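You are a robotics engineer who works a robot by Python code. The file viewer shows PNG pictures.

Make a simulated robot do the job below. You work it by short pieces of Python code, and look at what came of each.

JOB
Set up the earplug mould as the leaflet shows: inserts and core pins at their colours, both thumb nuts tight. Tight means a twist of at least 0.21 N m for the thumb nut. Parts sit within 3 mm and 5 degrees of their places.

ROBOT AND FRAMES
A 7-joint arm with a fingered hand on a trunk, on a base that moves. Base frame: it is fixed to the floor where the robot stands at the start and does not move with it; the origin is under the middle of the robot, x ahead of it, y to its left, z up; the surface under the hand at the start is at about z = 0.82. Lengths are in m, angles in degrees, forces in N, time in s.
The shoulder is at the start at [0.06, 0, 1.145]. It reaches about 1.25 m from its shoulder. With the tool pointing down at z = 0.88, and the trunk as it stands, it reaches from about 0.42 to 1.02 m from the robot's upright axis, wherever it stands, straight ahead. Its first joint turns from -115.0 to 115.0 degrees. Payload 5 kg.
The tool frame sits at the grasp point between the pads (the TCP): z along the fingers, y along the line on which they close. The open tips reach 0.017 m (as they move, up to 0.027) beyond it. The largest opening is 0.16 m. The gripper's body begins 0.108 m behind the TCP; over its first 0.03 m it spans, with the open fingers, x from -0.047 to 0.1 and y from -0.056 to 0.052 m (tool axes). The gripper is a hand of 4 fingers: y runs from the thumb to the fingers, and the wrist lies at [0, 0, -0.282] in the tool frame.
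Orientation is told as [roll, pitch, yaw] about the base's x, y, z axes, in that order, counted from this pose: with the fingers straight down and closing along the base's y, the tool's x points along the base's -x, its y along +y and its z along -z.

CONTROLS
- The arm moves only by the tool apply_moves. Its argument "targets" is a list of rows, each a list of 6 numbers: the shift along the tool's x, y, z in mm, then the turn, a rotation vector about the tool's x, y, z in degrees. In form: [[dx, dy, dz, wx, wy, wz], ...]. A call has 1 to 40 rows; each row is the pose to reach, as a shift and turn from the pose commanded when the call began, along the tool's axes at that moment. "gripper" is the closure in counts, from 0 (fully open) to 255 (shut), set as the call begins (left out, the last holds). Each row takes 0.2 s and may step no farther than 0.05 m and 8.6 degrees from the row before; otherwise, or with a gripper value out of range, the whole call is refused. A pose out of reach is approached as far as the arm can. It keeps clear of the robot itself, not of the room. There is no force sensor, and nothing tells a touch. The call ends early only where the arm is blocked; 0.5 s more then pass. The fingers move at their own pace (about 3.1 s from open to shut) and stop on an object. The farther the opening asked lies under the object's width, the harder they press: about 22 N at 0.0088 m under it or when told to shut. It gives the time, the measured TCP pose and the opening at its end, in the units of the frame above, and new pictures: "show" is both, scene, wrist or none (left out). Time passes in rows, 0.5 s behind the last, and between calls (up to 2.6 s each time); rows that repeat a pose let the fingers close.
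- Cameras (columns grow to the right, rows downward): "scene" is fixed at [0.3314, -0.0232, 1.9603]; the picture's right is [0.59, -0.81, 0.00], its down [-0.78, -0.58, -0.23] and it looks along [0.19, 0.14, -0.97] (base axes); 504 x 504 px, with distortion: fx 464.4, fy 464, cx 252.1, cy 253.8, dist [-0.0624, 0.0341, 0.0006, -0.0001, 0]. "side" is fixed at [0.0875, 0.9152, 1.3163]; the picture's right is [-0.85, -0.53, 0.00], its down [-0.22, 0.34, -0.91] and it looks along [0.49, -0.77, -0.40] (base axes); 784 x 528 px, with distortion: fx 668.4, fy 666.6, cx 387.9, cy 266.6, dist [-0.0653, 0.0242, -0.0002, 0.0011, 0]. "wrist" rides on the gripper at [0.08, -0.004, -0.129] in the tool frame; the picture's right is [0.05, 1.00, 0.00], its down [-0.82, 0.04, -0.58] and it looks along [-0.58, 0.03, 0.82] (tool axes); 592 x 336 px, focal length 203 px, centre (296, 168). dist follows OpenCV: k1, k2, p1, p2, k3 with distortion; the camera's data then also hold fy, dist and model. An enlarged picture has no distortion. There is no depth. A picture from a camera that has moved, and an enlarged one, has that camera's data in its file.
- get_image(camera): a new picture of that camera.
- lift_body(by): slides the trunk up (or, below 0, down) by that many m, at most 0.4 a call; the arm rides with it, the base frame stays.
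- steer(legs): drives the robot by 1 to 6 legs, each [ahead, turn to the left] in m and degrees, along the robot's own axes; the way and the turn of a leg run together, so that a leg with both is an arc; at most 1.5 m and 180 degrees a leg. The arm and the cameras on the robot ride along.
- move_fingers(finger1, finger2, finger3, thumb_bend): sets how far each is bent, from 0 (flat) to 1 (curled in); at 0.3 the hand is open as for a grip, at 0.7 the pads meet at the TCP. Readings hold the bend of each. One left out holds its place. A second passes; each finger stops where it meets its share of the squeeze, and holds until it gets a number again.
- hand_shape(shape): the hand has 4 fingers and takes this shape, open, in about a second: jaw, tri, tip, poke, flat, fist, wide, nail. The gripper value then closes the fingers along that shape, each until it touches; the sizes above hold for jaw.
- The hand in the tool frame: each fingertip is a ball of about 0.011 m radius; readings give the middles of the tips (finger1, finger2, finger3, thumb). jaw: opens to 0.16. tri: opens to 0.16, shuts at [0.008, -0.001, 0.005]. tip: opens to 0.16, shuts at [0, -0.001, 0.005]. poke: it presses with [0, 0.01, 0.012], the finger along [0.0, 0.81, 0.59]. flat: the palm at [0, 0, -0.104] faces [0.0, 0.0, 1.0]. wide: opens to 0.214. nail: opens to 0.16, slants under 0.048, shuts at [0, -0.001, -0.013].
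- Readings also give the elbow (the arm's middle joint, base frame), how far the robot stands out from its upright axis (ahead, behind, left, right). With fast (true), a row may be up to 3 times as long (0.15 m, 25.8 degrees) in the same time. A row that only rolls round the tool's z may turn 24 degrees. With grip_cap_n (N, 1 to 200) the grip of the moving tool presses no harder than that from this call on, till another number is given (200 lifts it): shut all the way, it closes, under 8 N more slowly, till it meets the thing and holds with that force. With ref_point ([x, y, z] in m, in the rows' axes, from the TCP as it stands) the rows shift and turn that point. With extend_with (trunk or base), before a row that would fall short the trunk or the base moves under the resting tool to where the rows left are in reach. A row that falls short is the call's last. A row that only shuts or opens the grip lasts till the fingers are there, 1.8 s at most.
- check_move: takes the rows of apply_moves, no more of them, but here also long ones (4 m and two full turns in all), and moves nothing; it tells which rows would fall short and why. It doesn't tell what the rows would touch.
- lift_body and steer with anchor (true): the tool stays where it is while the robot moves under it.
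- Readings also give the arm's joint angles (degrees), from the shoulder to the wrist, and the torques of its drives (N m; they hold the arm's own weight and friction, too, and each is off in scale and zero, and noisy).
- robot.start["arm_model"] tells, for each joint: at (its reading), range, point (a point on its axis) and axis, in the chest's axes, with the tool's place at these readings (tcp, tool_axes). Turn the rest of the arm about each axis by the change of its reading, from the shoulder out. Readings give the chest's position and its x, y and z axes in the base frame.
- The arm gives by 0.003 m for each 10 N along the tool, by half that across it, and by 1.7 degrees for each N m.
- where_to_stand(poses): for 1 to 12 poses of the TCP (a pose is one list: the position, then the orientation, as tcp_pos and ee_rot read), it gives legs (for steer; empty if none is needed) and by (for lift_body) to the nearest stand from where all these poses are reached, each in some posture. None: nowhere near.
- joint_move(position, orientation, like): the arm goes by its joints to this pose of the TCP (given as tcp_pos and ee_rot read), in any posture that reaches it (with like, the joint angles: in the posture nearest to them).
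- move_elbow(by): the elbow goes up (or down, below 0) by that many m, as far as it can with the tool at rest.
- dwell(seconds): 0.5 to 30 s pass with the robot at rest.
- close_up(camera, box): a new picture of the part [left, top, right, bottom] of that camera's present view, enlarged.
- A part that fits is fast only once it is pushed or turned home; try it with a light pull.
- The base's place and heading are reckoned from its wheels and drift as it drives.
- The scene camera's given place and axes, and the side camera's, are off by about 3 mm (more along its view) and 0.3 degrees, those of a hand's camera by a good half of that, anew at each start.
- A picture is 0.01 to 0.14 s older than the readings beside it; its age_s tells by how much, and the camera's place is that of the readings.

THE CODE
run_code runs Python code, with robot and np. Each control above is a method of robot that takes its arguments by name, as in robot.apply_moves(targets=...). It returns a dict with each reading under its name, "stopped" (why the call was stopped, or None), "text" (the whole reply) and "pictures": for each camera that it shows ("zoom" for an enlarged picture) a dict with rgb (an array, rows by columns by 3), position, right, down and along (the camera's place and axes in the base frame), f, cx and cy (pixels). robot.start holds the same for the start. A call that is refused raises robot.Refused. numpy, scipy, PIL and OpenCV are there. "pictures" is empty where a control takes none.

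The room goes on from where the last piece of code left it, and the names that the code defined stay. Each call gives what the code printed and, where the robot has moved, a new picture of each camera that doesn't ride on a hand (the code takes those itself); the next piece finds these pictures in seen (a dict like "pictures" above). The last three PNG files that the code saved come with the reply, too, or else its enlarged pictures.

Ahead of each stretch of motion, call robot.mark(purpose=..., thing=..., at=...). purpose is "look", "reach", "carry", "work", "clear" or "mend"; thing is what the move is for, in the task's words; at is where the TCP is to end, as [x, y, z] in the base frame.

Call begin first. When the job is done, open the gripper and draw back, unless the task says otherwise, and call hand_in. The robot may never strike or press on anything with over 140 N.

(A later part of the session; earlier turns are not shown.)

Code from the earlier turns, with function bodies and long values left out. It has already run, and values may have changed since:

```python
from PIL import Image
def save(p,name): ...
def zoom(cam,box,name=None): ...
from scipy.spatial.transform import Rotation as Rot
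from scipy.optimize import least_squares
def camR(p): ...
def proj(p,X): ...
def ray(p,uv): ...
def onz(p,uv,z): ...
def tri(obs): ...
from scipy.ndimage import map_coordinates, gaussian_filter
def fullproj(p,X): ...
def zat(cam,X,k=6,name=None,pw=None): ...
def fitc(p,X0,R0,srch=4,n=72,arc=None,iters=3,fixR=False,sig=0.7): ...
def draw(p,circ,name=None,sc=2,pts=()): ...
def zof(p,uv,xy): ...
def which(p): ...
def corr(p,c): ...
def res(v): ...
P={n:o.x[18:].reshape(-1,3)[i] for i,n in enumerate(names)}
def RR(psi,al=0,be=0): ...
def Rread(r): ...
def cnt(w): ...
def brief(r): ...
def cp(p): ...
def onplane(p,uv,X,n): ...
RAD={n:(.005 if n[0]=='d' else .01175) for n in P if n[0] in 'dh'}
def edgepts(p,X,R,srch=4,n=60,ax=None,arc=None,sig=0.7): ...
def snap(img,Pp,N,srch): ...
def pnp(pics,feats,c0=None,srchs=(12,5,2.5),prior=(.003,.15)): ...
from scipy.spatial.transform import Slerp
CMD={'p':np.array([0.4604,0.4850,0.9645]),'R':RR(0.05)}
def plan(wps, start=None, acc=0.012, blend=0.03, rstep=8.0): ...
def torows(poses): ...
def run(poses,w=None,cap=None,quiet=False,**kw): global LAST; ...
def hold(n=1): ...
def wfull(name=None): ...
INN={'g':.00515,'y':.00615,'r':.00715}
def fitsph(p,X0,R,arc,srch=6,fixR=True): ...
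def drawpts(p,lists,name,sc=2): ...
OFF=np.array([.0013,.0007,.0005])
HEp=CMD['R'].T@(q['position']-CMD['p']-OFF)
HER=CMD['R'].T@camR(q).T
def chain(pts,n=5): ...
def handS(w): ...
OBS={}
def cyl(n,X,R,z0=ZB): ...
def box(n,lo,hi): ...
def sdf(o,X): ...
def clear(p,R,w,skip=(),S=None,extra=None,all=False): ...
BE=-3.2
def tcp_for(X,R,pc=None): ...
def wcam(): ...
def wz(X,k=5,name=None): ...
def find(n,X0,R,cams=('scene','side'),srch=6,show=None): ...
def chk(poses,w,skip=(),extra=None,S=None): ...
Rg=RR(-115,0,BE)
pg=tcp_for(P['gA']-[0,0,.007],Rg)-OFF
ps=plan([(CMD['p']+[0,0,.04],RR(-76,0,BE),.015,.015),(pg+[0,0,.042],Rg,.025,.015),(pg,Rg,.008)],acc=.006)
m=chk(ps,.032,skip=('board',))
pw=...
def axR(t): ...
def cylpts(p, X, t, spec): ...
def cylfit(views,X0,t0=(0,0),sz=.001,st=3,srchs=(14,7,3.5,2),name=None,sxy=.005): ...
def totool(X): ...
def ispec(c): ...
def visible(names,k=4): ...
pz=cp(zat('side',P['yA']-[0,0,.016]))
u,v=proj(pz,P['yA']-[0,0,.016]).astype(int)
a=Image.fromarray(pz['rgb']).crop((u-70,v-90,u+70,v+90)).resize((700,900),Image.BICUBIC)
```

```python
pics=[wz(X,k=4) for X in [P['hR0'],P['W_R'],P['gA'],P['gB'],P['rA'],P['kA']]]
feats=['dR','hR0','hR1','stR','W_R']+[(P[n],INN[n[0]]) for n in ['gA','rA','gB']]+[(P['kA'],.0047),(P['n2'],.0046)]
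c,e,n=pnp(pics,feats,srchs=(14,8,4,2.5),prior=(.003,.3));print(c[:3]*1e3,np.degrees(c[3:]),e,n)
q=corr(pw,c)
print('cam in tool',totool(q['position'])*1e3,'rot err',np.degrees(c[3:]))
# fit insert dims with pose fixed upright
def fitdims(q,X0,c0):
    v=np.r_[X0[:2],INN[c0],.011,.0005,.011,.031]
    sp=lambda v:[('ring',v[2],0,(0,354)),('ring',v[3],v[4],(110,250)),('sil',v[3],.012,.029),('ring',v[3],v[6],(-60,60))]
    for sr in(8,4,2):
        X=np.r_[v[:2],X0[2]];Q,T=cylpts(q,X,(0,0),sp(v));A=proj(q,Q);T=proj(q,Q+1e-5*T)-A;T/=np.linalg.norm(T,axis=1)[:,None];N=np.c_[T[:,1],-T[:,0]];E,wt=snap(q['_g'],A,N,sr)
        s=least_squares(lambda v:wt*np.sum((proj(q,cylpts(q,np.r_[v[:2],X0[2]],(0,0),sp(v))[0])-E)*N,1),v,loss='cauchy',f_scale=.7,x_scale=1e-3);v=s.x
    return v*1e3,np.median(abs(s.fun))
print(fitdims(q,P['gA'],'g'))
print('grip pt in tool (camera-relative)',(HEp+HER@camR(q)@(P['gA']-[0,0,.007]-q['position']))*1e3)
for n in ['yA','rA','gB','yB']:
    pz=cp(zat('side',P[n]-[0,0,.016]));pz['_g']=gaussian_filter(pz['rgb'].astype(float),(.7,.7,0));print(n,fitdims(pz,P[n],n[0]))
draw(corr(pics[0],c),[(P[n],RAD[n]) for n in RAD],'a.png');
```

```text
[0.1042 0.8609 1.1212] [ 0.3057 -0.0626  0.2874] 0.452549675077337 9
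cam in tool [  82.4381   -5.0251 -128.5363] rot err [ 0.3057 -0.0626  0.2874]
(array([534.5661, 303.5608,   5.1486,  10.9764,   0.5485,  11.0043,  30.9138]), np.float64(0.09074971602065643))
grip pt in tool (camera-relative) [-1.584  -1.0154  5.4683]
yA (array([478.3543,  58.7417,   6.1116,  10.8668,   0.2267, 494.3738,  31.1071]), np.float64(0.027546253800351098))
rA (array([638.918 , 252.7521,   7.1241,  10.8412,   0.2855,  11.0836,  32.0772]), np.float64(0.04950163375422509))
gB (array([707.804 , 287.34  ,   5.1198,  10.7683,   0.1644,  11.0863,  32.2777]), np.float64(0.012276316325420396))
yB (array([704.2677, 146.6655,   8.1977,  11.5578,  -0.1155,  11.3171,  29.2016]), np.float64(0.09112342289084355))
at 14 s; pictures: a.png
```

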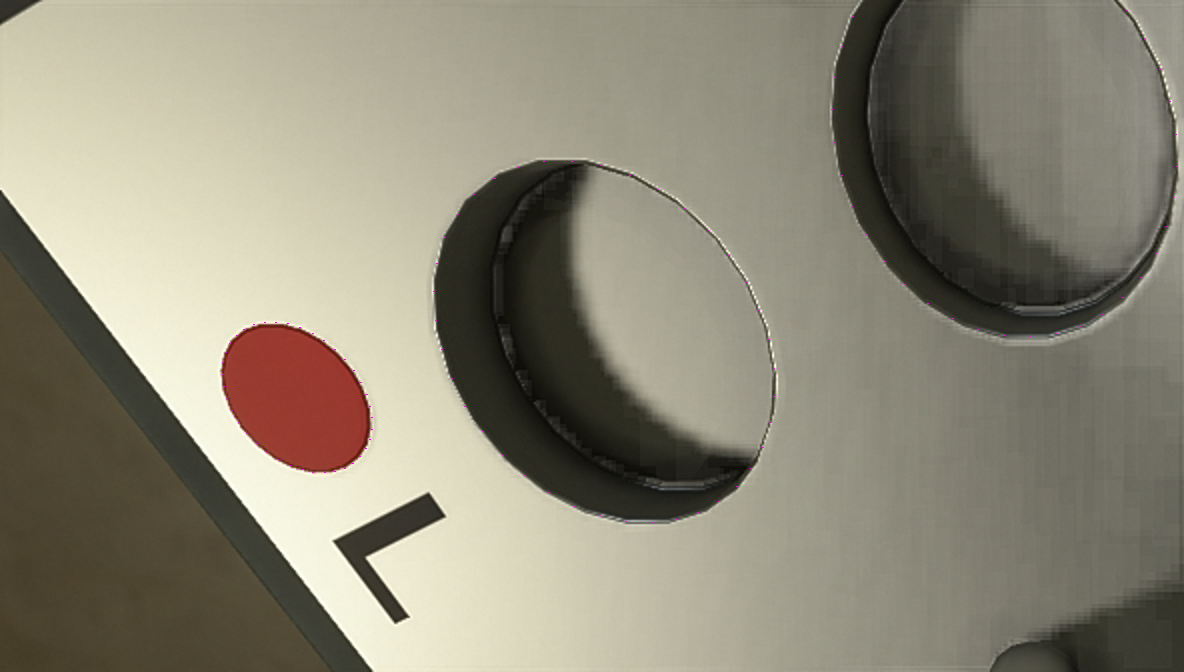

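```python
def ispec(c,sil=(.012,.029)): return [('ring',INN[c],0,(0,354)),('ring',.011,.00055,(130,230)),('sil',.011,*sil),('ring',.011,.031,(-60,60))]
run([(CMD['p']+CMD['R']@[-.0013,0,0],CMD['R'])])
def heldfit(c,Xt,name=None,sz=.002,st=4,spec=None,k=5):
    X0=CMD['p']+OFF+CMD['R']@Xt
    p=wz(X0-[0,0,.012],k=k);X,t,e=cylfit([(p,spec or ispec(c))],X0,sz=sz,st=st,name=name)
    print('  top in tool',(totool(X)*1e3).round(2),'axis in tool',np.degrees(CMD['R'].T@axR(t)[:,2])[:2].round(2),'tilt',np.degrees(t).round(2),'res',round(e,2));return X,t,p
X,t,p=heldfit('g',np.array([-.0003,-.0007,-.0015]))
r=run(hold(1),w=.019,cap=5);brief(r)
X,t,p=heldfit('g',np.array([-.0003,-.0007,-.0015]),'a.png')
zat('side',P['gA'],name='b.png');
```

```text
[1 rows] t=14.5 cmd=[0.5335 0.3013 0.8608] err=[-1.  -0.5  0.3] [ 0.14 -0.18 -0.  ] w=0.0311 j7=65.3 stop=None
  top in tool [ 0.41 -0.67 -2.34] axis in tool [0.41 3.11] tilt [-0.41  0.09] res 0.16
[1 rows] t=15.4 cmd=[0.5335 0.3013 0.8608] err=[-0.8 -0.2 -0. ] [ 0.05 -0.13  0.2 ] w=0.0198 j7=65.3 stop=None
t 15.4 tcp [0.5327, 0.3011, 0.8608] rot [3.3, 0.1, -114.8] w 0.0198 stop None
  j [-27.4, 19.7, 7.6, 117.8, -8.1, 41.1, 65.3] el [0.2444, 0.1008, 1.4497] tq [1.08, -24.56, -0.59, -11.06, 0.0, 0.03, 0.47]
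  tips [[0.0302, 0.1247, -0.015], [0.0006, 0.0209, 0.0057], [-0.0296, 0.1257, -0.0148], [-0.0006, -0.0219, 0.0041]] bend [0.0, 0.65, 0.0, 0.66]
  top in tool [ 0.69  1.47 -2.22] axis in tool [0.34 3.27] tilt [-0.28  0.2 ] res 0.18
at 15 s; pictures: scene, side, a.png, b.png
```

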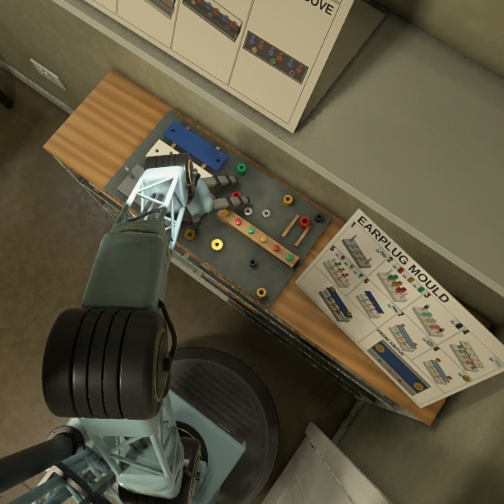

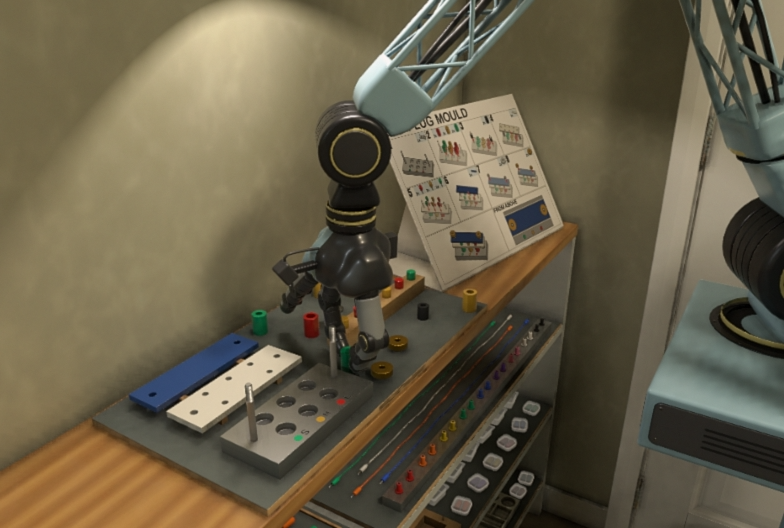

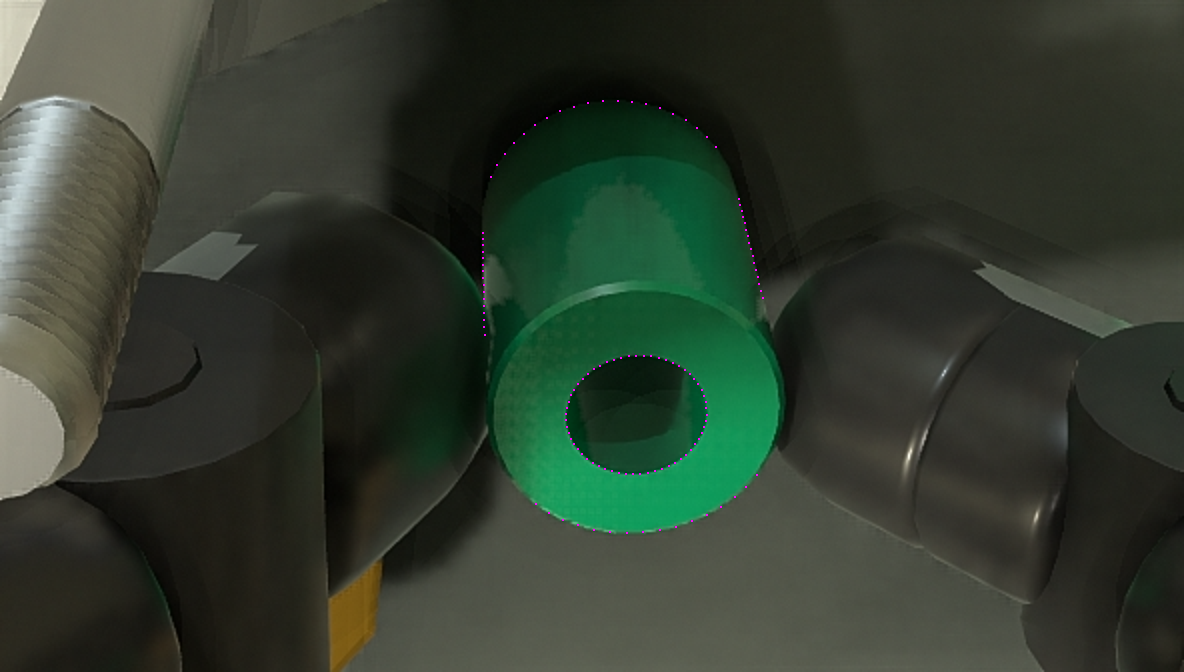

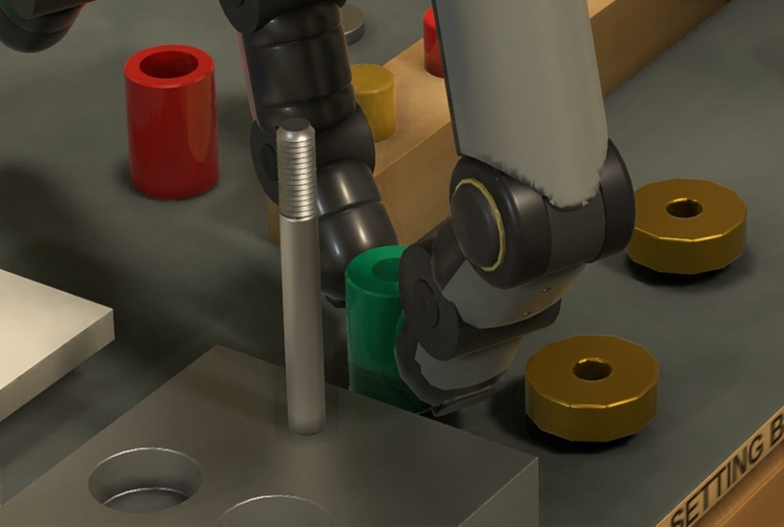

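```python
robot.mark(purpose='carry',thing='green insert',at=[0.541,0.465,0.880])
r=run(plan([(CMD['p']+[0,0,.015],CMD['R'],.006)],acc=.004));brief(r)
X,t,p=heldfit('g',np.array([.0007,.0014,-.0022]),'a.png')
zat('side',P['gA'],name='b.png');
```

```text
[4 rows] t=16.6 cmd=[0.5335 0.3013 0.8758] err=[ 0.6  0.3 -0.1] [ 0.05 -0.13  0.2 ] w=0.0198 j7=65.0 stop=None
t 16.6 tcp [0.5341, 0.3016, 0.8757] rot [3.3, 0.1, -114.8] w 0.0198 stop None
  j [-27.2, 18.5, 7.7, 117.1, -7.7, 42.8, 65.0] el [0.234, 0.0959, 1.4517] tq [1.1, -24.13, -0.19, -11.5, -0.07, 0.08, 0.39]
  tips [[0.0304, 0.1216, -0.0135], [0.0004, 0.0204, 0.0058], [-0.0299, 0.1231, -0.0133], [-0.0002, -0.0228, 0.0044]] bend [0.02, 0.65, 0.02, 0.65]
  top in tool [ 0.7   1.28 -2.11] axis in tool [0.39 5.24] tilt [0.51 2.02] res 0.14
at 17 s; pictures: scene, side, a.png, b.png
```

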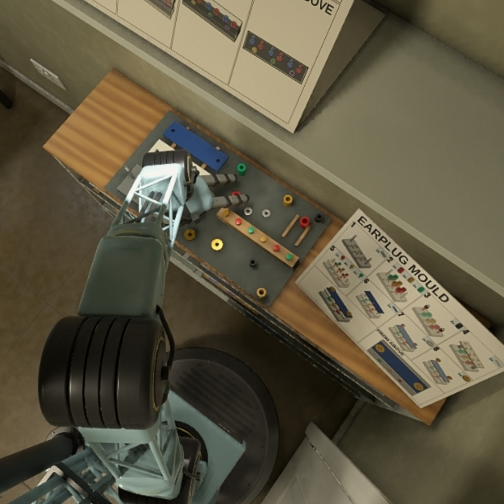

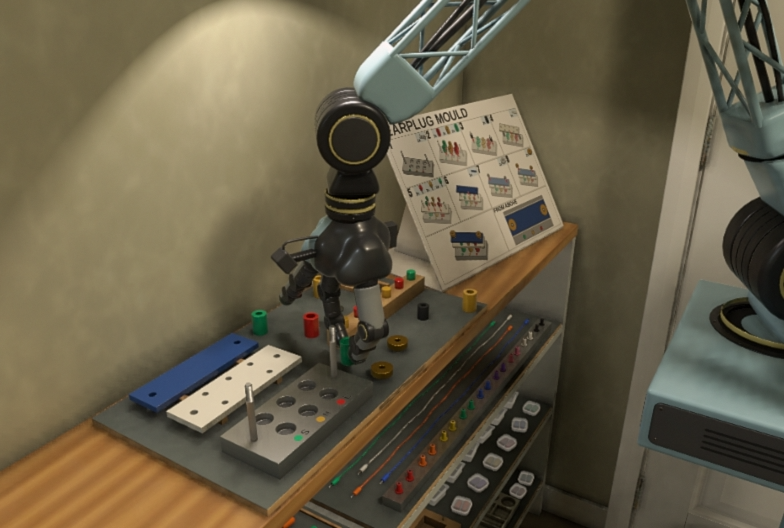

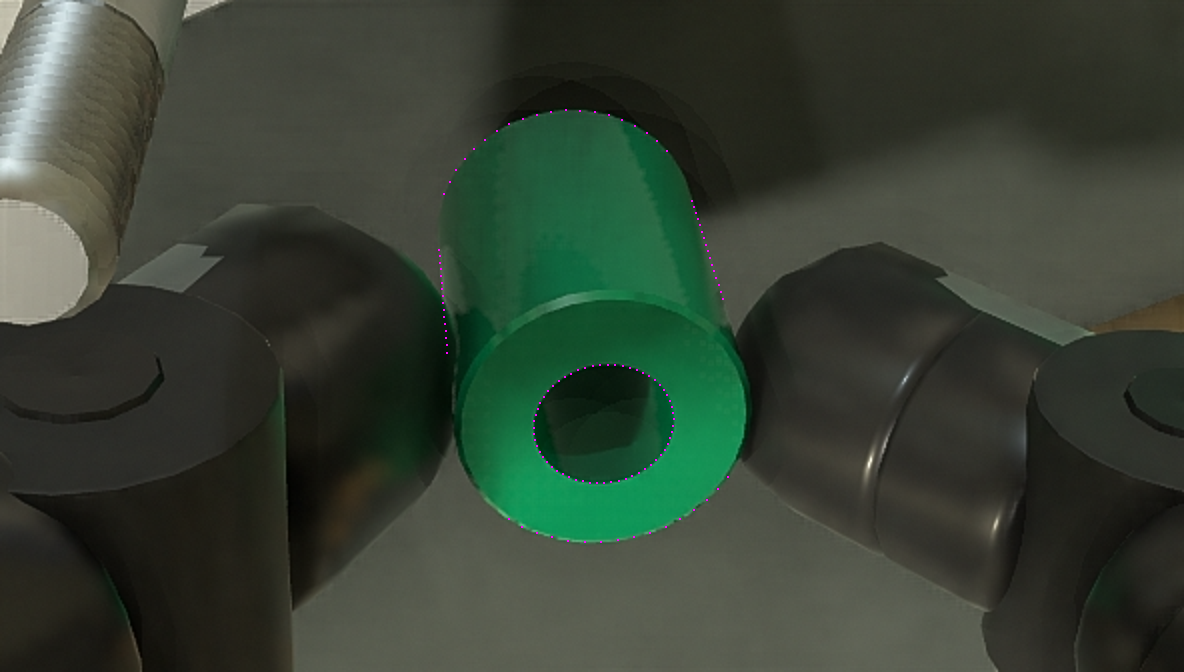

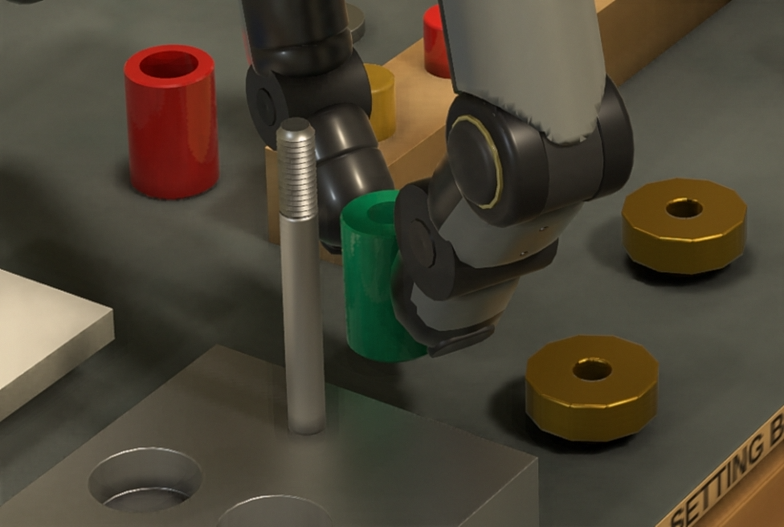

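```python
H={}
def sethold(X,t,L,R): H.update(top=totool(X),ax=CMD['R'].T@axR(t)[:,2],L=L,R=R)
def Rfor(psi,ax=None):
    a=H['ax'] if ax is None else ax;R=RR(psi);v=R@a;c=np.cross(v,[0,0,1]);s=np.linalg.norm(c)
    return Rot.from_rotvec(c/max(s,1e-9)*np.arcsin(s)).as_matrix()@R
def pose_bottom(Xb,R): return np.array(Xb)-R@(H['top']-H['L']*H['ax'])-OFF
def heldS(): return np.array([np.r_[H['top']-H['ax']*d,H['R']] for d in np.linspace(min(H['R'],H['L']/2),max(H['L']-H['R'],H['L']/2),4)])
sethold(X,t,.032,.011);del OBS['gA']
for psi in range(-90,-20,10):
    R=Rfor(psi);print(psi,clear(pose_bottom(P['hG1']-[0,0,.009],R)+OFF,R,.028,skip=('board',),all=True))
Rp=Rfor(-55);ph=pose_bottom(P['hG1']+[0,0,.005],Rp)
ps=plan([([CMD['p'][0]+.004,CMD['p'][1],.972],Rfor(-105),.03,.035),([ph[0]+.008,ph[1]-.035,.972],Rfor(-62),.04,.03),(ph+[0,0,.025],Rp,.025,.02),(ph,Rp,.012)],acc=.009)
m=chk(ps,.02,skip=('board',),extra=heldS())
if m>3: r=run(ps)
```

```text
-90 [(-3.0, 'base'), (20.3, 'stL'), (21.9, 'dow2')]
-80 [(-3.0, 'base'), (21.8, 'dow2'), (23.1, 'white')]
-70 [(-3.0, 'base'), (22.6, 'dow2'), (23.9, 'white')]
-60 [(-3.0, 'base'), (24.0, 'dow2'), (25.2, 'white')]
-50 [(-3.0, 'base'), (25.6, 'stL'), (26.2, 'dow2')]
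-40 [(-3.0, 'base'), (21.9, 'stL'), (29.2, 'dow2')]
-30 [(-3.0, 'base'), (17.6, 'stL'), (32.4, 'dow2')]
min clearance (5.0, 'base', 16) of 17
[17 rows] t=20.5 cmd=[0.5391 0.4631 0.8878] err=[ 1.1  0.5 -1.6] [-0.15  0.07 -0.12] w=0.0198 j7=21.1 stop=None
at 20 s; pictures: scene, side
```

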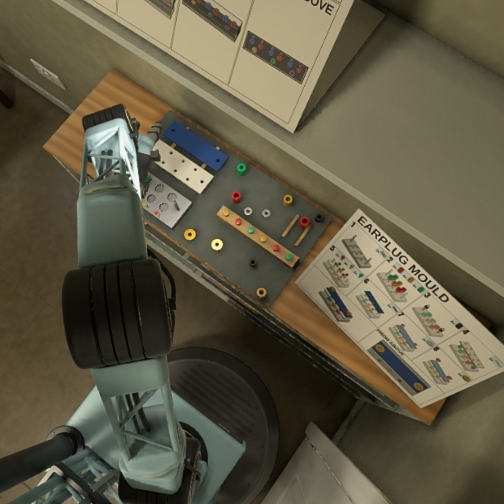

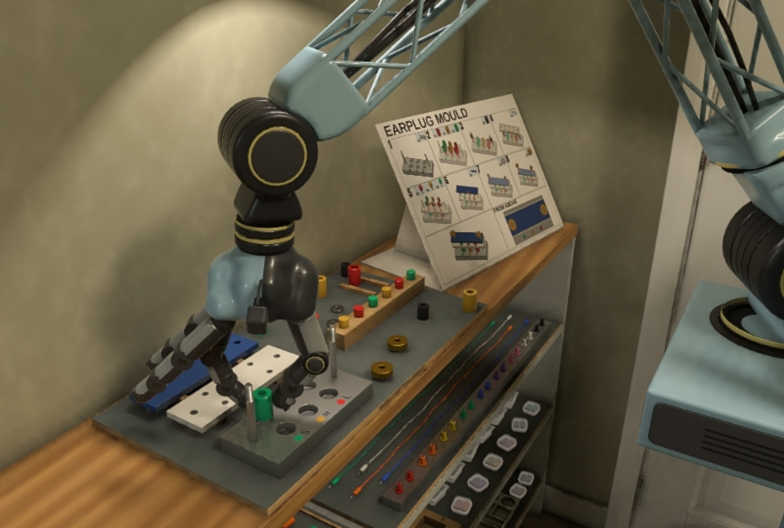

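```python
def locate(feats,centers,prior=(.002,.25),k=4,name=None):
    pics=[wz(X,k=k) for X in centers];c,e,n=pnp(pics,feats,srchs=(12,6,3,2),prior=prior)
    print('  pnp',(c[:3]*1e3).round(2),np.degrees(c[3:]).round(2),'res',round(e,2),'n',n)
    if name:draw(corr(pics[0],c),[(P[f],RAD[f]) if isinstance(f,str) else f for f in feats],name)
    return c
w=wfull('c.png')
print([(n,fullproj(wcam(),P[n]).round()*2) for n in visible([n for n in RAD])])
c=locate(['dG','dY','dR','hG0','hY0','stL','W_L','B_L','W_G1'],[P['hG0'],P['dY'],P['W_L'],P['stL'],P['B_L']],name='b.png')
def measure(c,wspec,sspec=None,name='a.png',k=5,down=.012,st=4,sz=.002):
    X0=CMD['p']+OFF+CMD['R']@H['top'];a=CMD['R']@H['ax'];t0=(-a[1],a[0])
    p0=wz(X0-a*down,k=k);p=corr(p0,c);X0=p['position']+camR(p).T@camR(p0)@(X0-p0['position']);views=[(p,wspec)]
    if sspec:views.append((cp(zat('side',X0-a*down)),sspec))
    X,t,e=cylfit(views,X0,t0=t0,sz=sz,st=st,name=name,srchs=(10,5,3,2));a=axR(t)[:,2]
    Rt=camR(p).T@HER.T # true tool axes
    print('  top',(X*1e3).round(2),'bottom',((X-a*H['L'])*1e3).round(2),'tilt',np.degrees(t).round(2),'res',round(e,2),'| in tool',((HEp+HER@camR(p)@(X-p['position']))*1e3).round(2),np.degrees(Rt.T@a)[:2].round(2))
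    return X,a
X,a=measure(c,ispec('g'))
X,a=measure(c,ispec('g'),[('ring',INN['g'],0,(0,354)),('ring',.011,.031,(-50,80)),('sil',.011,.015,.029,(1,))])
print(P['hG1'])
```

```text
[('dG', array([482., 186.])), ('dY', array([434., 266.])), ('dR', array([396., 332.])), ('hG0', array([524., 232.])), ('hY0', array([476., 302.])), ('hR0', array([436., 360.])), ('hG1', array([588., 274.])), ('hY1', array([538., 336.])), ('hR1', array([496., 388.])), ('W_L', array([754., 306.])), ('W_R', array([576., 470.])), ('B_L', array([834., 364.])), ('B_R', array([658., 500.])), ('W_G0', array([682., 338.])), ('W_R0', array([588., 430.])), ('W_G1', array([726., 366.])), ('W_Y1', array([674., 410.])), ('W_R1', array([630., 448.])), ('gA', array([412., 484.])), ('gB', array([620., 562.])), ('rA', array([518., 562.])), ('yA', array([202., 630.])), ('yB', array([520., 634.])), ('stL', array([644., 268.])), ('stR', array([396., 550.])), ('w1', array([484., 550.])), ('w2', array([484., 576.]))]
  pnp [-0.72  0.18 -1.06] [-0.09  0.1   0.07] res 0.2 n 18
  top [539.61 464.91 889.52] bottom [540.11 464.93 857.52] tilt [ 0.05 -0.89] res 0.19 | in tool [ 0.84  0.9  -2.25] [0.85 4.35]
  top [539.63 464.93 889.54] bottom [540.11 464.97 857.55] tilt [ 0.06 -0.87] res 0.19 | in tool [ 0.85  0.92 -2.27] [0.82 4.36]
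[0.5409 0.465  0.8535]
at 20 s; pictures: c.png, b.png, a.png
```

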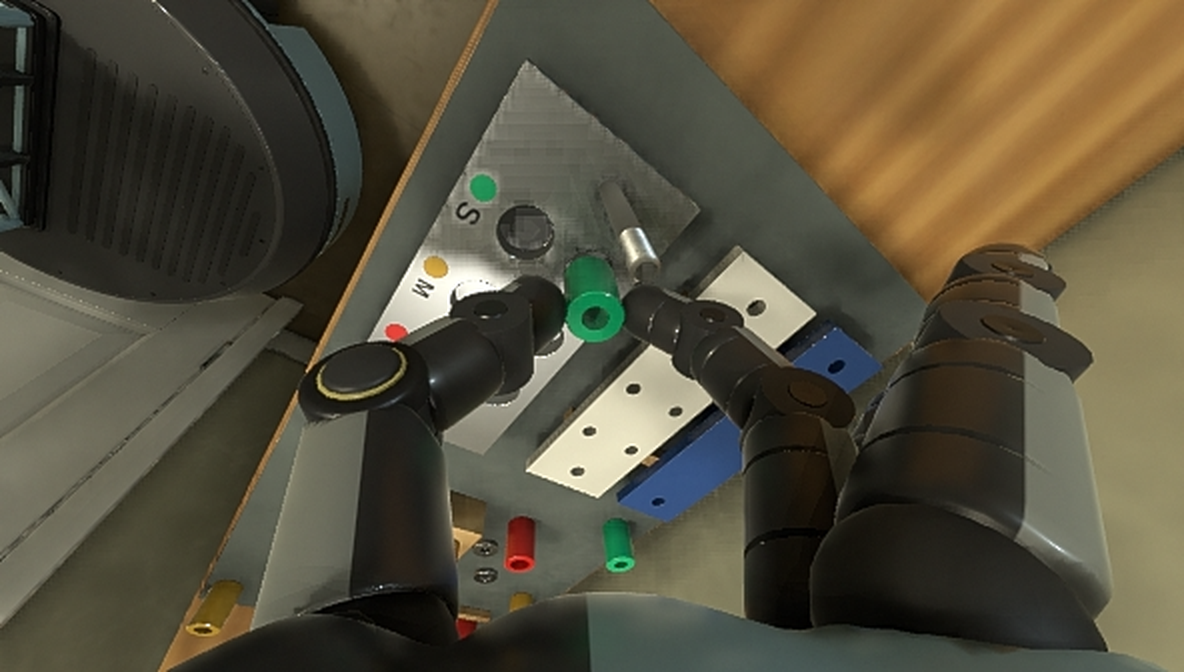

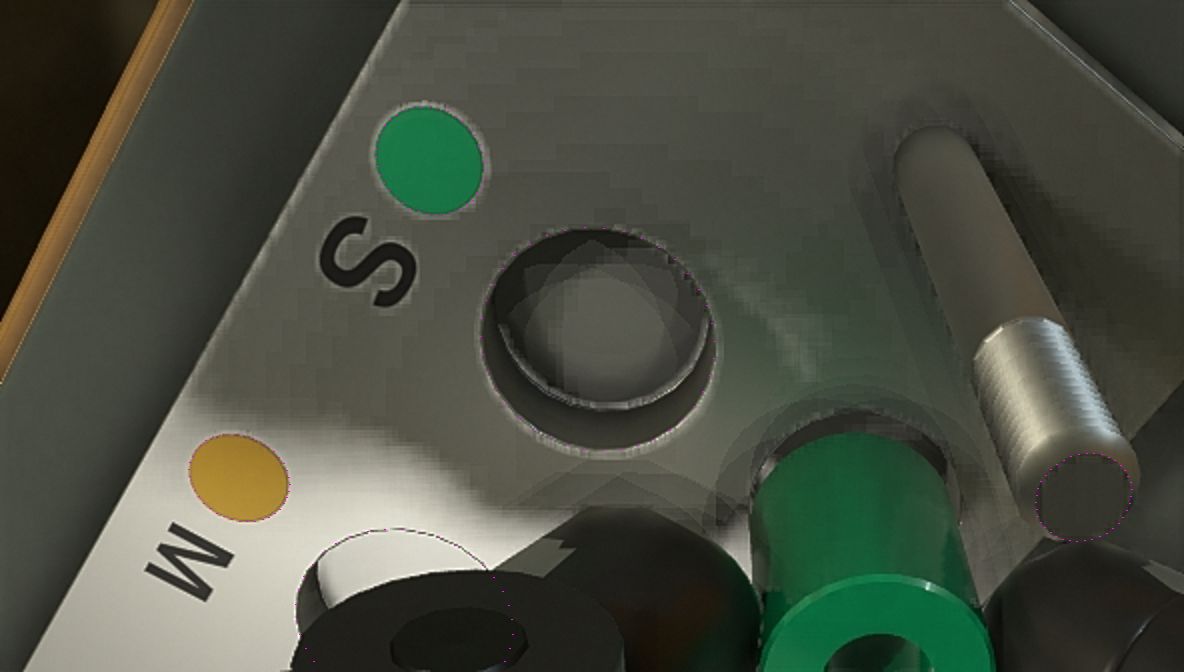

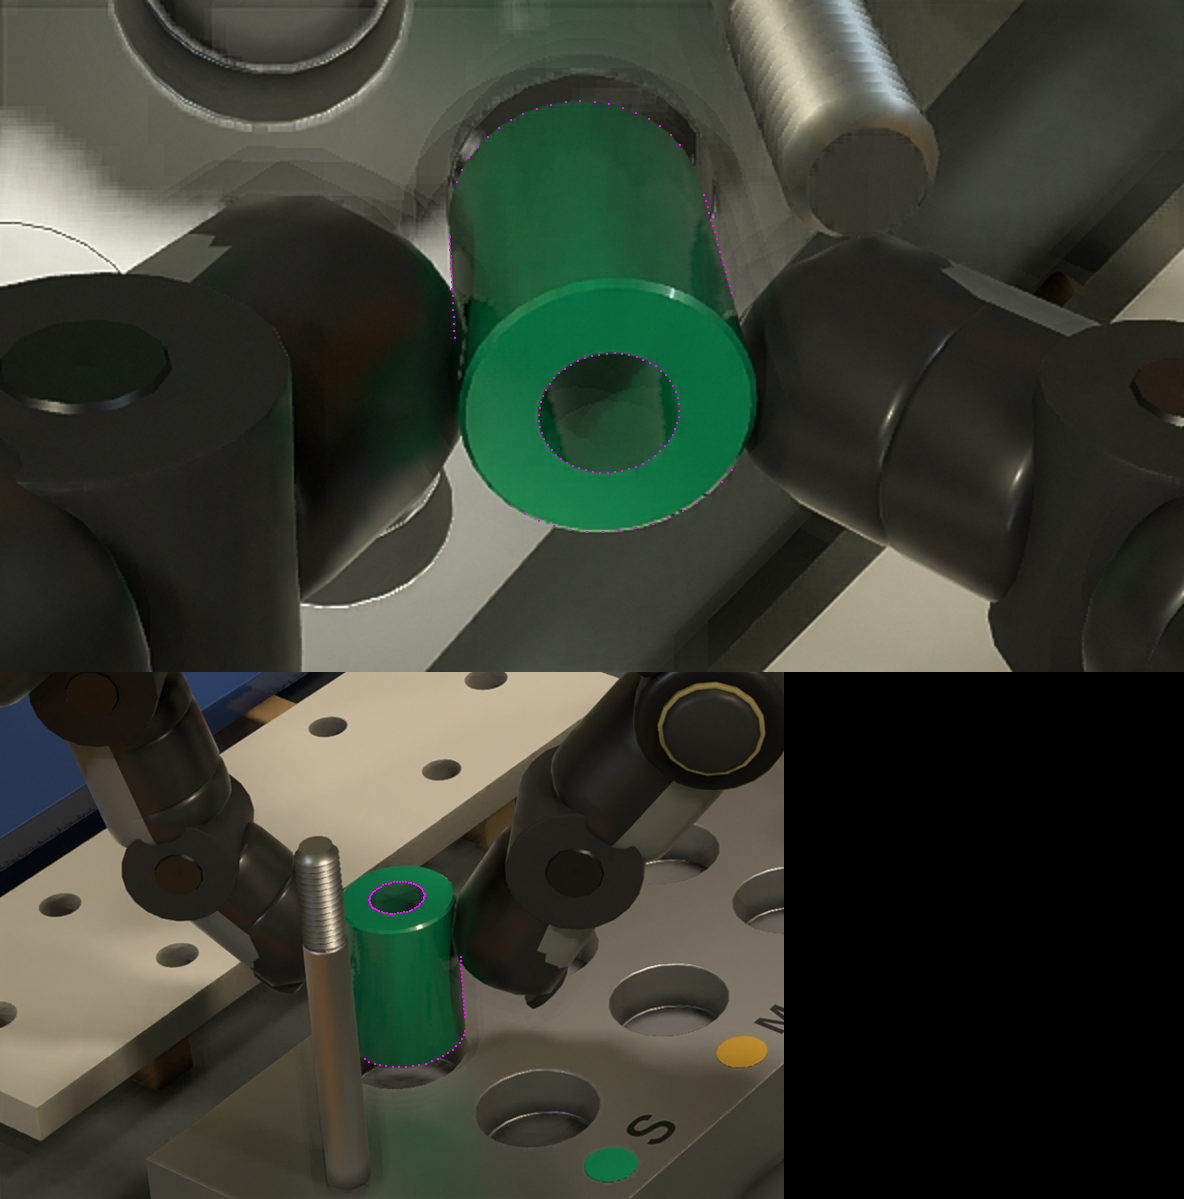

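```python
def insert(X,a,T,depth,lead=.002,step=.004):
    # X,a: measured top and axis; T: mouth of the hole; bottom goes to T-depth, axis righted
    B=X-a*H['L'];cr=np.cross(a,[0,0,1]);dR=Rot.from_rotvec(cr).as_matrix();R=dR@CMD['R']
    rel=CMD['p']+OFF-B;p1=CMD['p']+(dR@rel-rel)+(np.array(T)-B)
    up=max(min(lead,B[2]-T[2]),0)
    return plan([(p1+[0,0,up],R,step,0.001),(p1-[0,0,depth],R,step)],acc=.003)
r=run(insert(X,a,P['hG1'],.007))
c=locate(['dG','dY','dR','hG0','stL','W_L','B_L','W_R','B_R'],[P['hG0'],P['dY'],P['W_L'],P['stL'],P['W_R']])
X,a=measure(c,ispec('g',(.012,.022))[:3],[('ring',INN['g'],0,(0,354)),('sil',.011,.015,.022,(1,))])
```

```text
[5 rows] t=21.8 cmd=[0.5403 0.4631 0.8767] err=[ 0.9 -0.2 -1.5] [ 0.09 -0.19 -0.01] w=0.018 j7=20.6 stop=None
  pnp [-0.06 -0.25  0.07] [ 0.07 -0.07  0.04] res 0.2 n 16
  top [542.47 465.17 879.26] bottom [541.54 465.36 847.28] tilt [0.34 1.68] res 0.19 | in tool [ 0.78  1.53 -1.86] [-0.4   5.76]
at 22 s; pictures: scene, side, a.png
```

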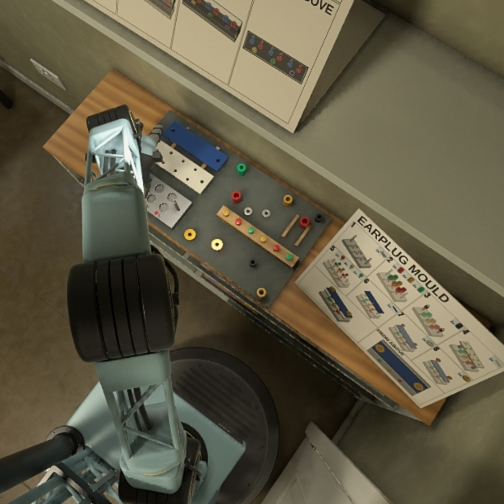

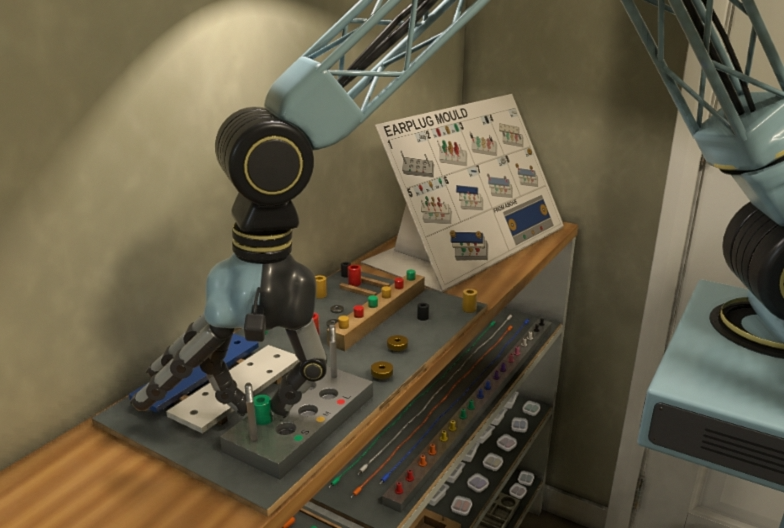

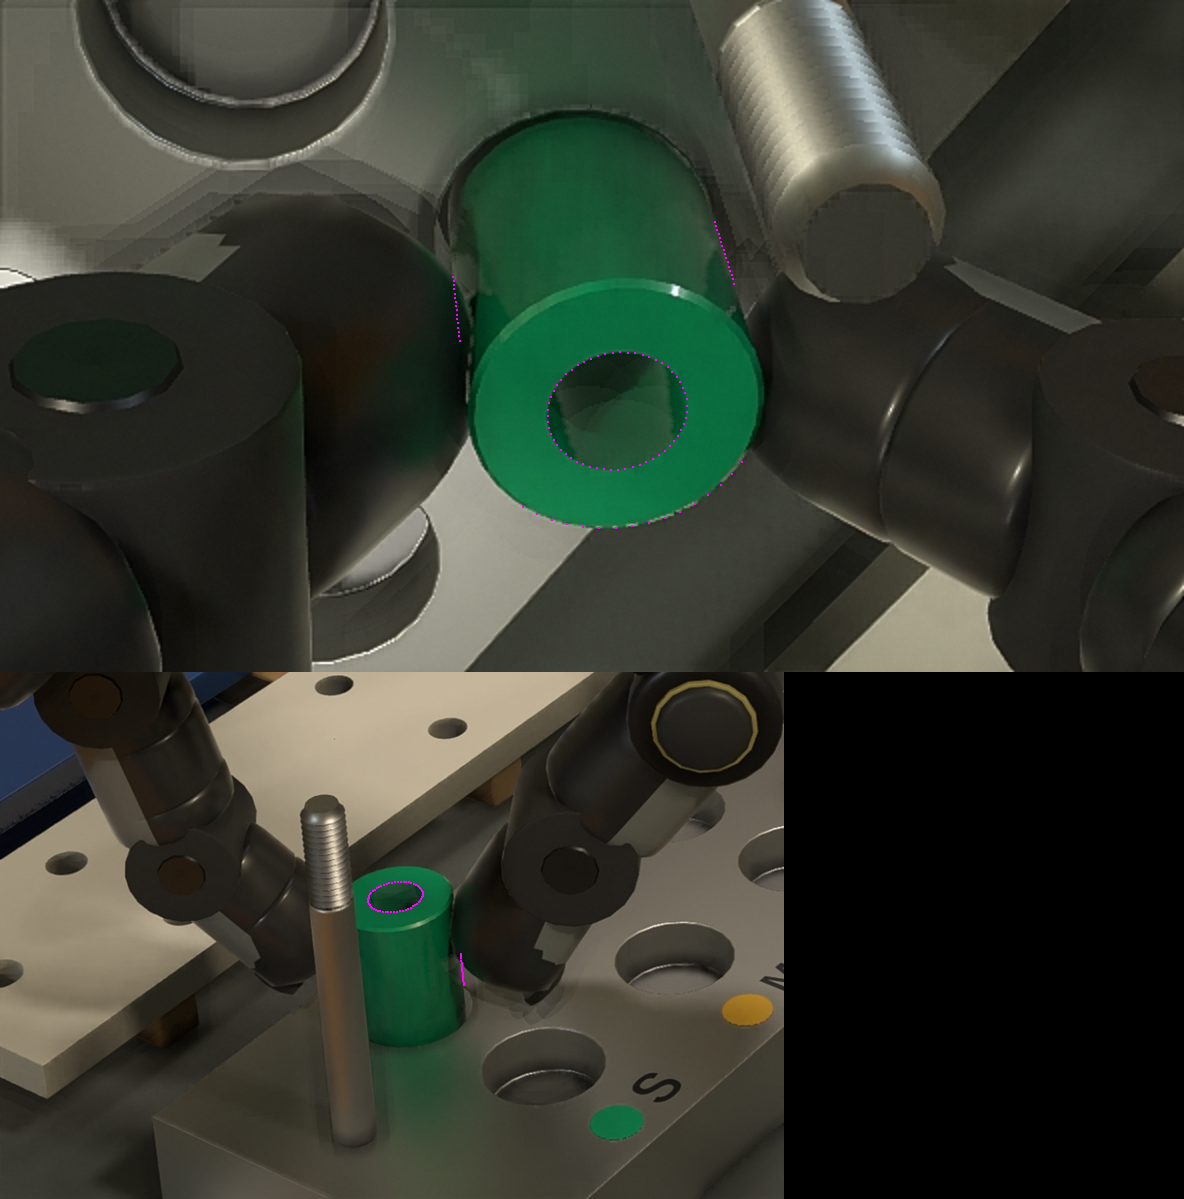

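```python
OFF=np.array([.0011,.0008,.0004])
def seat(n,h): P[n]=P[h]+[0,0,.0223];cyl(n,P[n],.011)
seat('gA','hG1')
for n in ['rA','rB','yA','yB','gB']:P[n]=P[n]+[0,0,.0003]
def psi_now(): 
    y=CMD['R'][:,1];return np.degrees(np.arctan2(-y[0],y[1]))
def slerp(Ra,Rb,t): return Slerp([0,1],Rot.from_matrix([Ra,Rb]))(t).as_matrix()
def arc(pg,Rg,zs,up=.02,down=.025,vend=.01,via=None,vtrav=.04):
    p0=CMD['p'];R_=CMD['R'];d=pg-p0;d[2]=0;L=np.linalg.norm(d);u=d/max(L,1e-6)
    w=[(p0+[0,0,up],R_,.014,.008),(np.r_[p0[:2],zs],slerp(R_,Rg,.08),.03,.04)]
    if via is not None:w+=[(np.array(via),slerp(R_,Rg,.5),vtrav,.05)]
    w+=[(np.r_[pg[:2],max(zs if via is None else via[2],pg[2]+down+.005)],slerp(R_,Rg,.94),vtrav,.04),(pg+[0,0,down],Rg,.028,.008),(pg,Rg,vend)]
    return plan(w,acc=.009)
Rg=RR(20,0,BE);pg=tcp_for(P['rA']-[0,0,.006],Rg)-OFF
ps=arc(pg,Rg,.955)
m=chk(ps,.031,skip=('board','base'))
print([(psi,clear(tcp_for(P['rA']-[0,0,.006],RR(psi,0,BE)),RR(psi,0,BE),.032,skip=('rA','board'))) for psi in range(0,50,10)])
if m>2:
    robot.mark(purpose='clear',thing='green insert',at=list(CMD['p']))
    run(hold(1),w=.031)
    robot.mark(purpose='reach',thing='red insert',at=list(pg))
    run(ps)
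    X,t,p=heldfit('r',totool(P['rA']),'a.png',st=.5)
    ob,ims=find('gA',P['gA'],INN['g'],cams=('side',),srch=8);ims[0].save('b.png')
```

```text
min clearance (3.8, 'gA', 0) of 20
[(0, (5.0, 'w1')), (10, (7.5, 'w1')), (20, (11.5, 'w1')), (30, (11.3, 'stR')), (40, (10.4, 'stR'))]
[1 rows] t=22.6 cmd=[0.5403 0.4631 0.8767] err=[ 0.9 -0.4 -1.3] [ 0.09 -0.19 -0.01] w=0.0311 j7=20.6 stop=None
[20 rows] t=27.0 cmd=[0.637  0.2533 0.8622] err=[-0.4 -0.8 -0.4] [-0.19 -0.07 -0.3 ] w=0.0312 j7=-70.7 stop=None
  top in tool [-0.45  0.5  -0.17] axis in tool [0.17 2.96] tilt [ 0.28 -0.08] res 0.16
  gA side [541.5672 465.6609 875.7886] 5.14 0.01
at 27 s; pictures: scene, side, a.png, b.png
```

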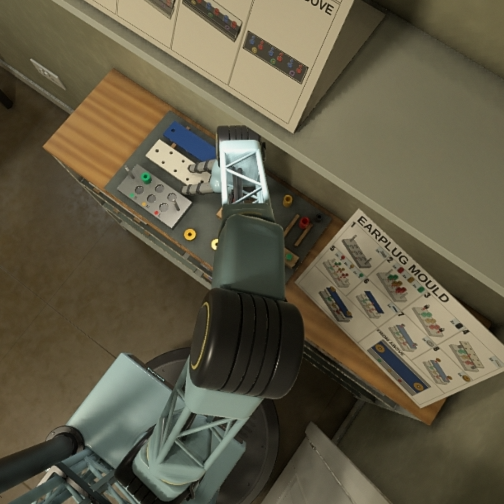

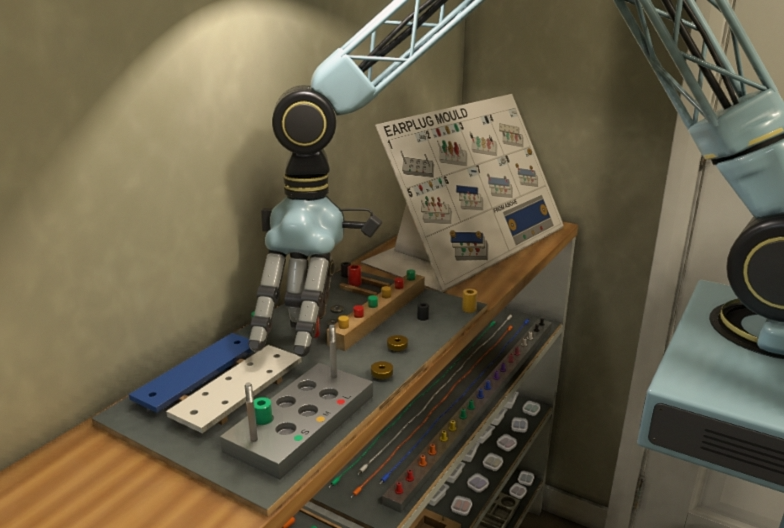

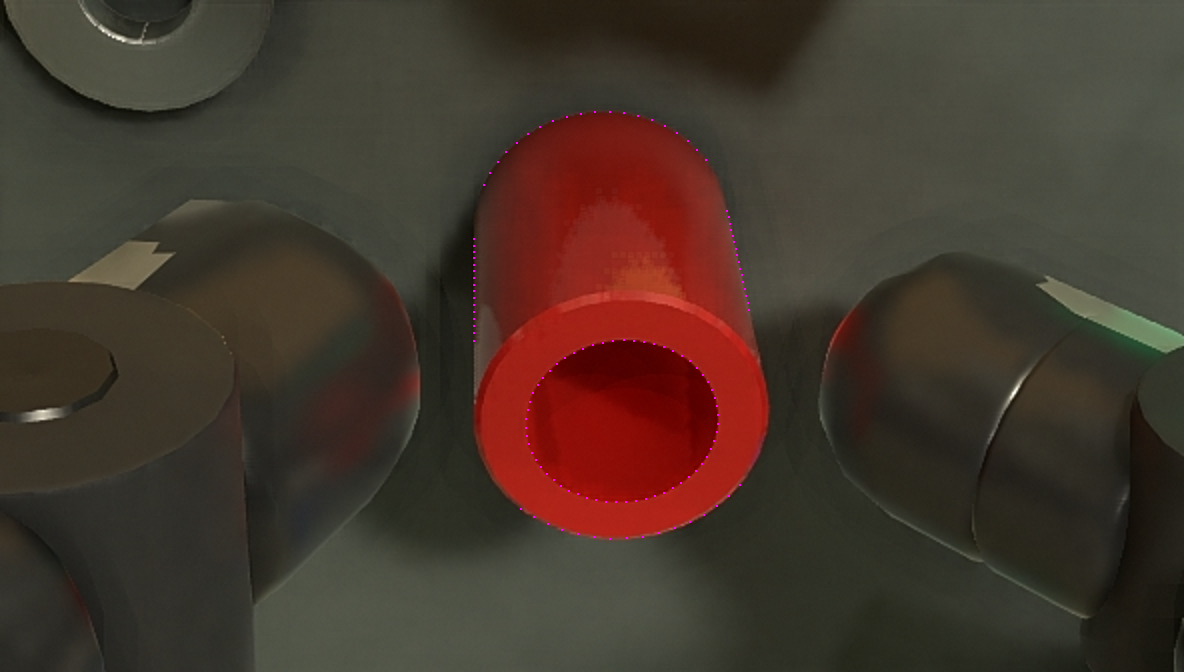

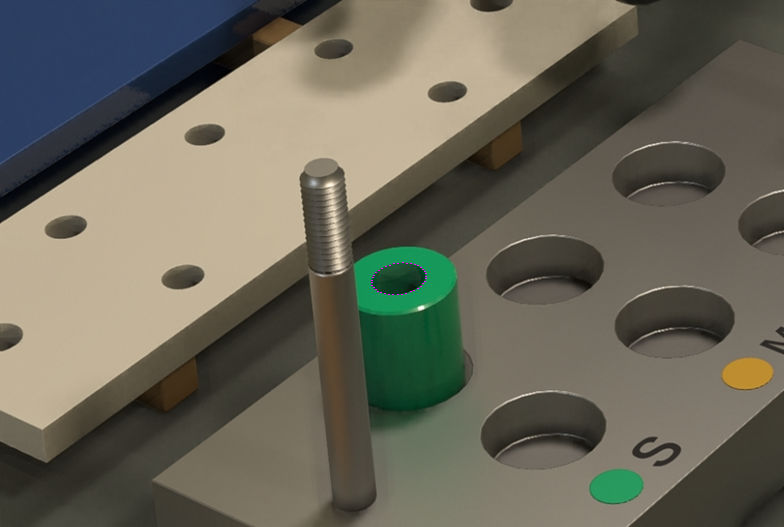

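```python
r=run(hold(1),w=.0185,cap=5)
X,t,p=heldfit('r',totool(X),'b.png',st=2)
sethold(X,t,.032,.011);del OBS['rA']
for psi in range(20,70,10):
    R=Rfor(psi);print(psi,clear(pose_bottom(P['hR1']-[0,0,.007],R)+OFF,R,.03,skip=('board',),all=True))
Rp=Rfor(45);ph=pose_bottom(P['hR1']+[0,0,.005],Rp)
ps=arc(ph,Rp,.97,down=.02,vend=.012)
m=chk(ps,.02,skip=('board',),extra=heldS())
if m>3 and .016<r['grip_width']<.023:
    robot.mark(purpose='carry',thing='red insert',at=list(ph-[0,0,.012]));run(ps);wfull('c.png')
    print([(n,fullproj(wcam(),P[n]).round()*2) for n in visible([n for n in RAD])])
```

```text
[1 rows] t=28.1 cmd=[0.637  0.2533 0.8622] err=[-0.2 -0.7 -0.7] [-0.19 -0.07 -0.3 ] w=0.0207 j7=-70.7 stop=None
  top in tool [-0.06  1.14 -0.87] axis in tool [0.16 3.1 ] tilt [ 0.15 -0.12] res 0.17
20 [(-9.6, 'stL'), (1.3, 'base'), (10.7, 'stR')]
30 [(-5.5, 'stL'), (1.3, 'base'), (16.1, 'stR')]
40 [(2.2, 'base'), (11.6, 'stL'), (20.9, 'stR')]
50 [(5.1, 'base'), (22.5, 'white'), (23.0, 'dow1')]
60 [(5.5, 'base'), (19.1, 'dow1'), (19.7, 'white')]
min clearance (4.9, 'base', 14) of 15
[15 rows] t=31.5 cmd=[0.541  0.3835 0.8891] err=[ 1.4  0.3 -1.1] [-0.24  0.1  -0.3 ] w=0.0203 j7=-78.4 stop=None
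[('dG', array([790., 316.])), ('dY', array([750., 262.])), ('dR', array([702., 196.])), ('hG0', array([744., 336.])), ('hY0', array([702., 284.])), ('hR0', array([648., 224.])), ('hG1', array([692., 370.])), ('hY1', array([646., 326.])), ('hR1', array([590., 274.])), ('W_L', array([618., 462.])), ('W_R', array([418., 328.])), ('B_L', array([544., 510.])), ('B_R', array([346., 404.])), ('W_G0', array([602., 424.])), ('W_R0', array([496., 348.])), ('W_G1', array([562., 452.])), ('W_Y1', array([514., 420.])), ('W_R1', array([456., 384.])), ('gA', array([702., 400.])), ('gB', array([182., 372.])), ('rA', array([146., 216.])), ('stL', array([816., 506.])), ('stR', array([562., 274.])), ('w1', array([80., 90.]))]
at 31 s; pictures: scene, side, b.png, c.png
```

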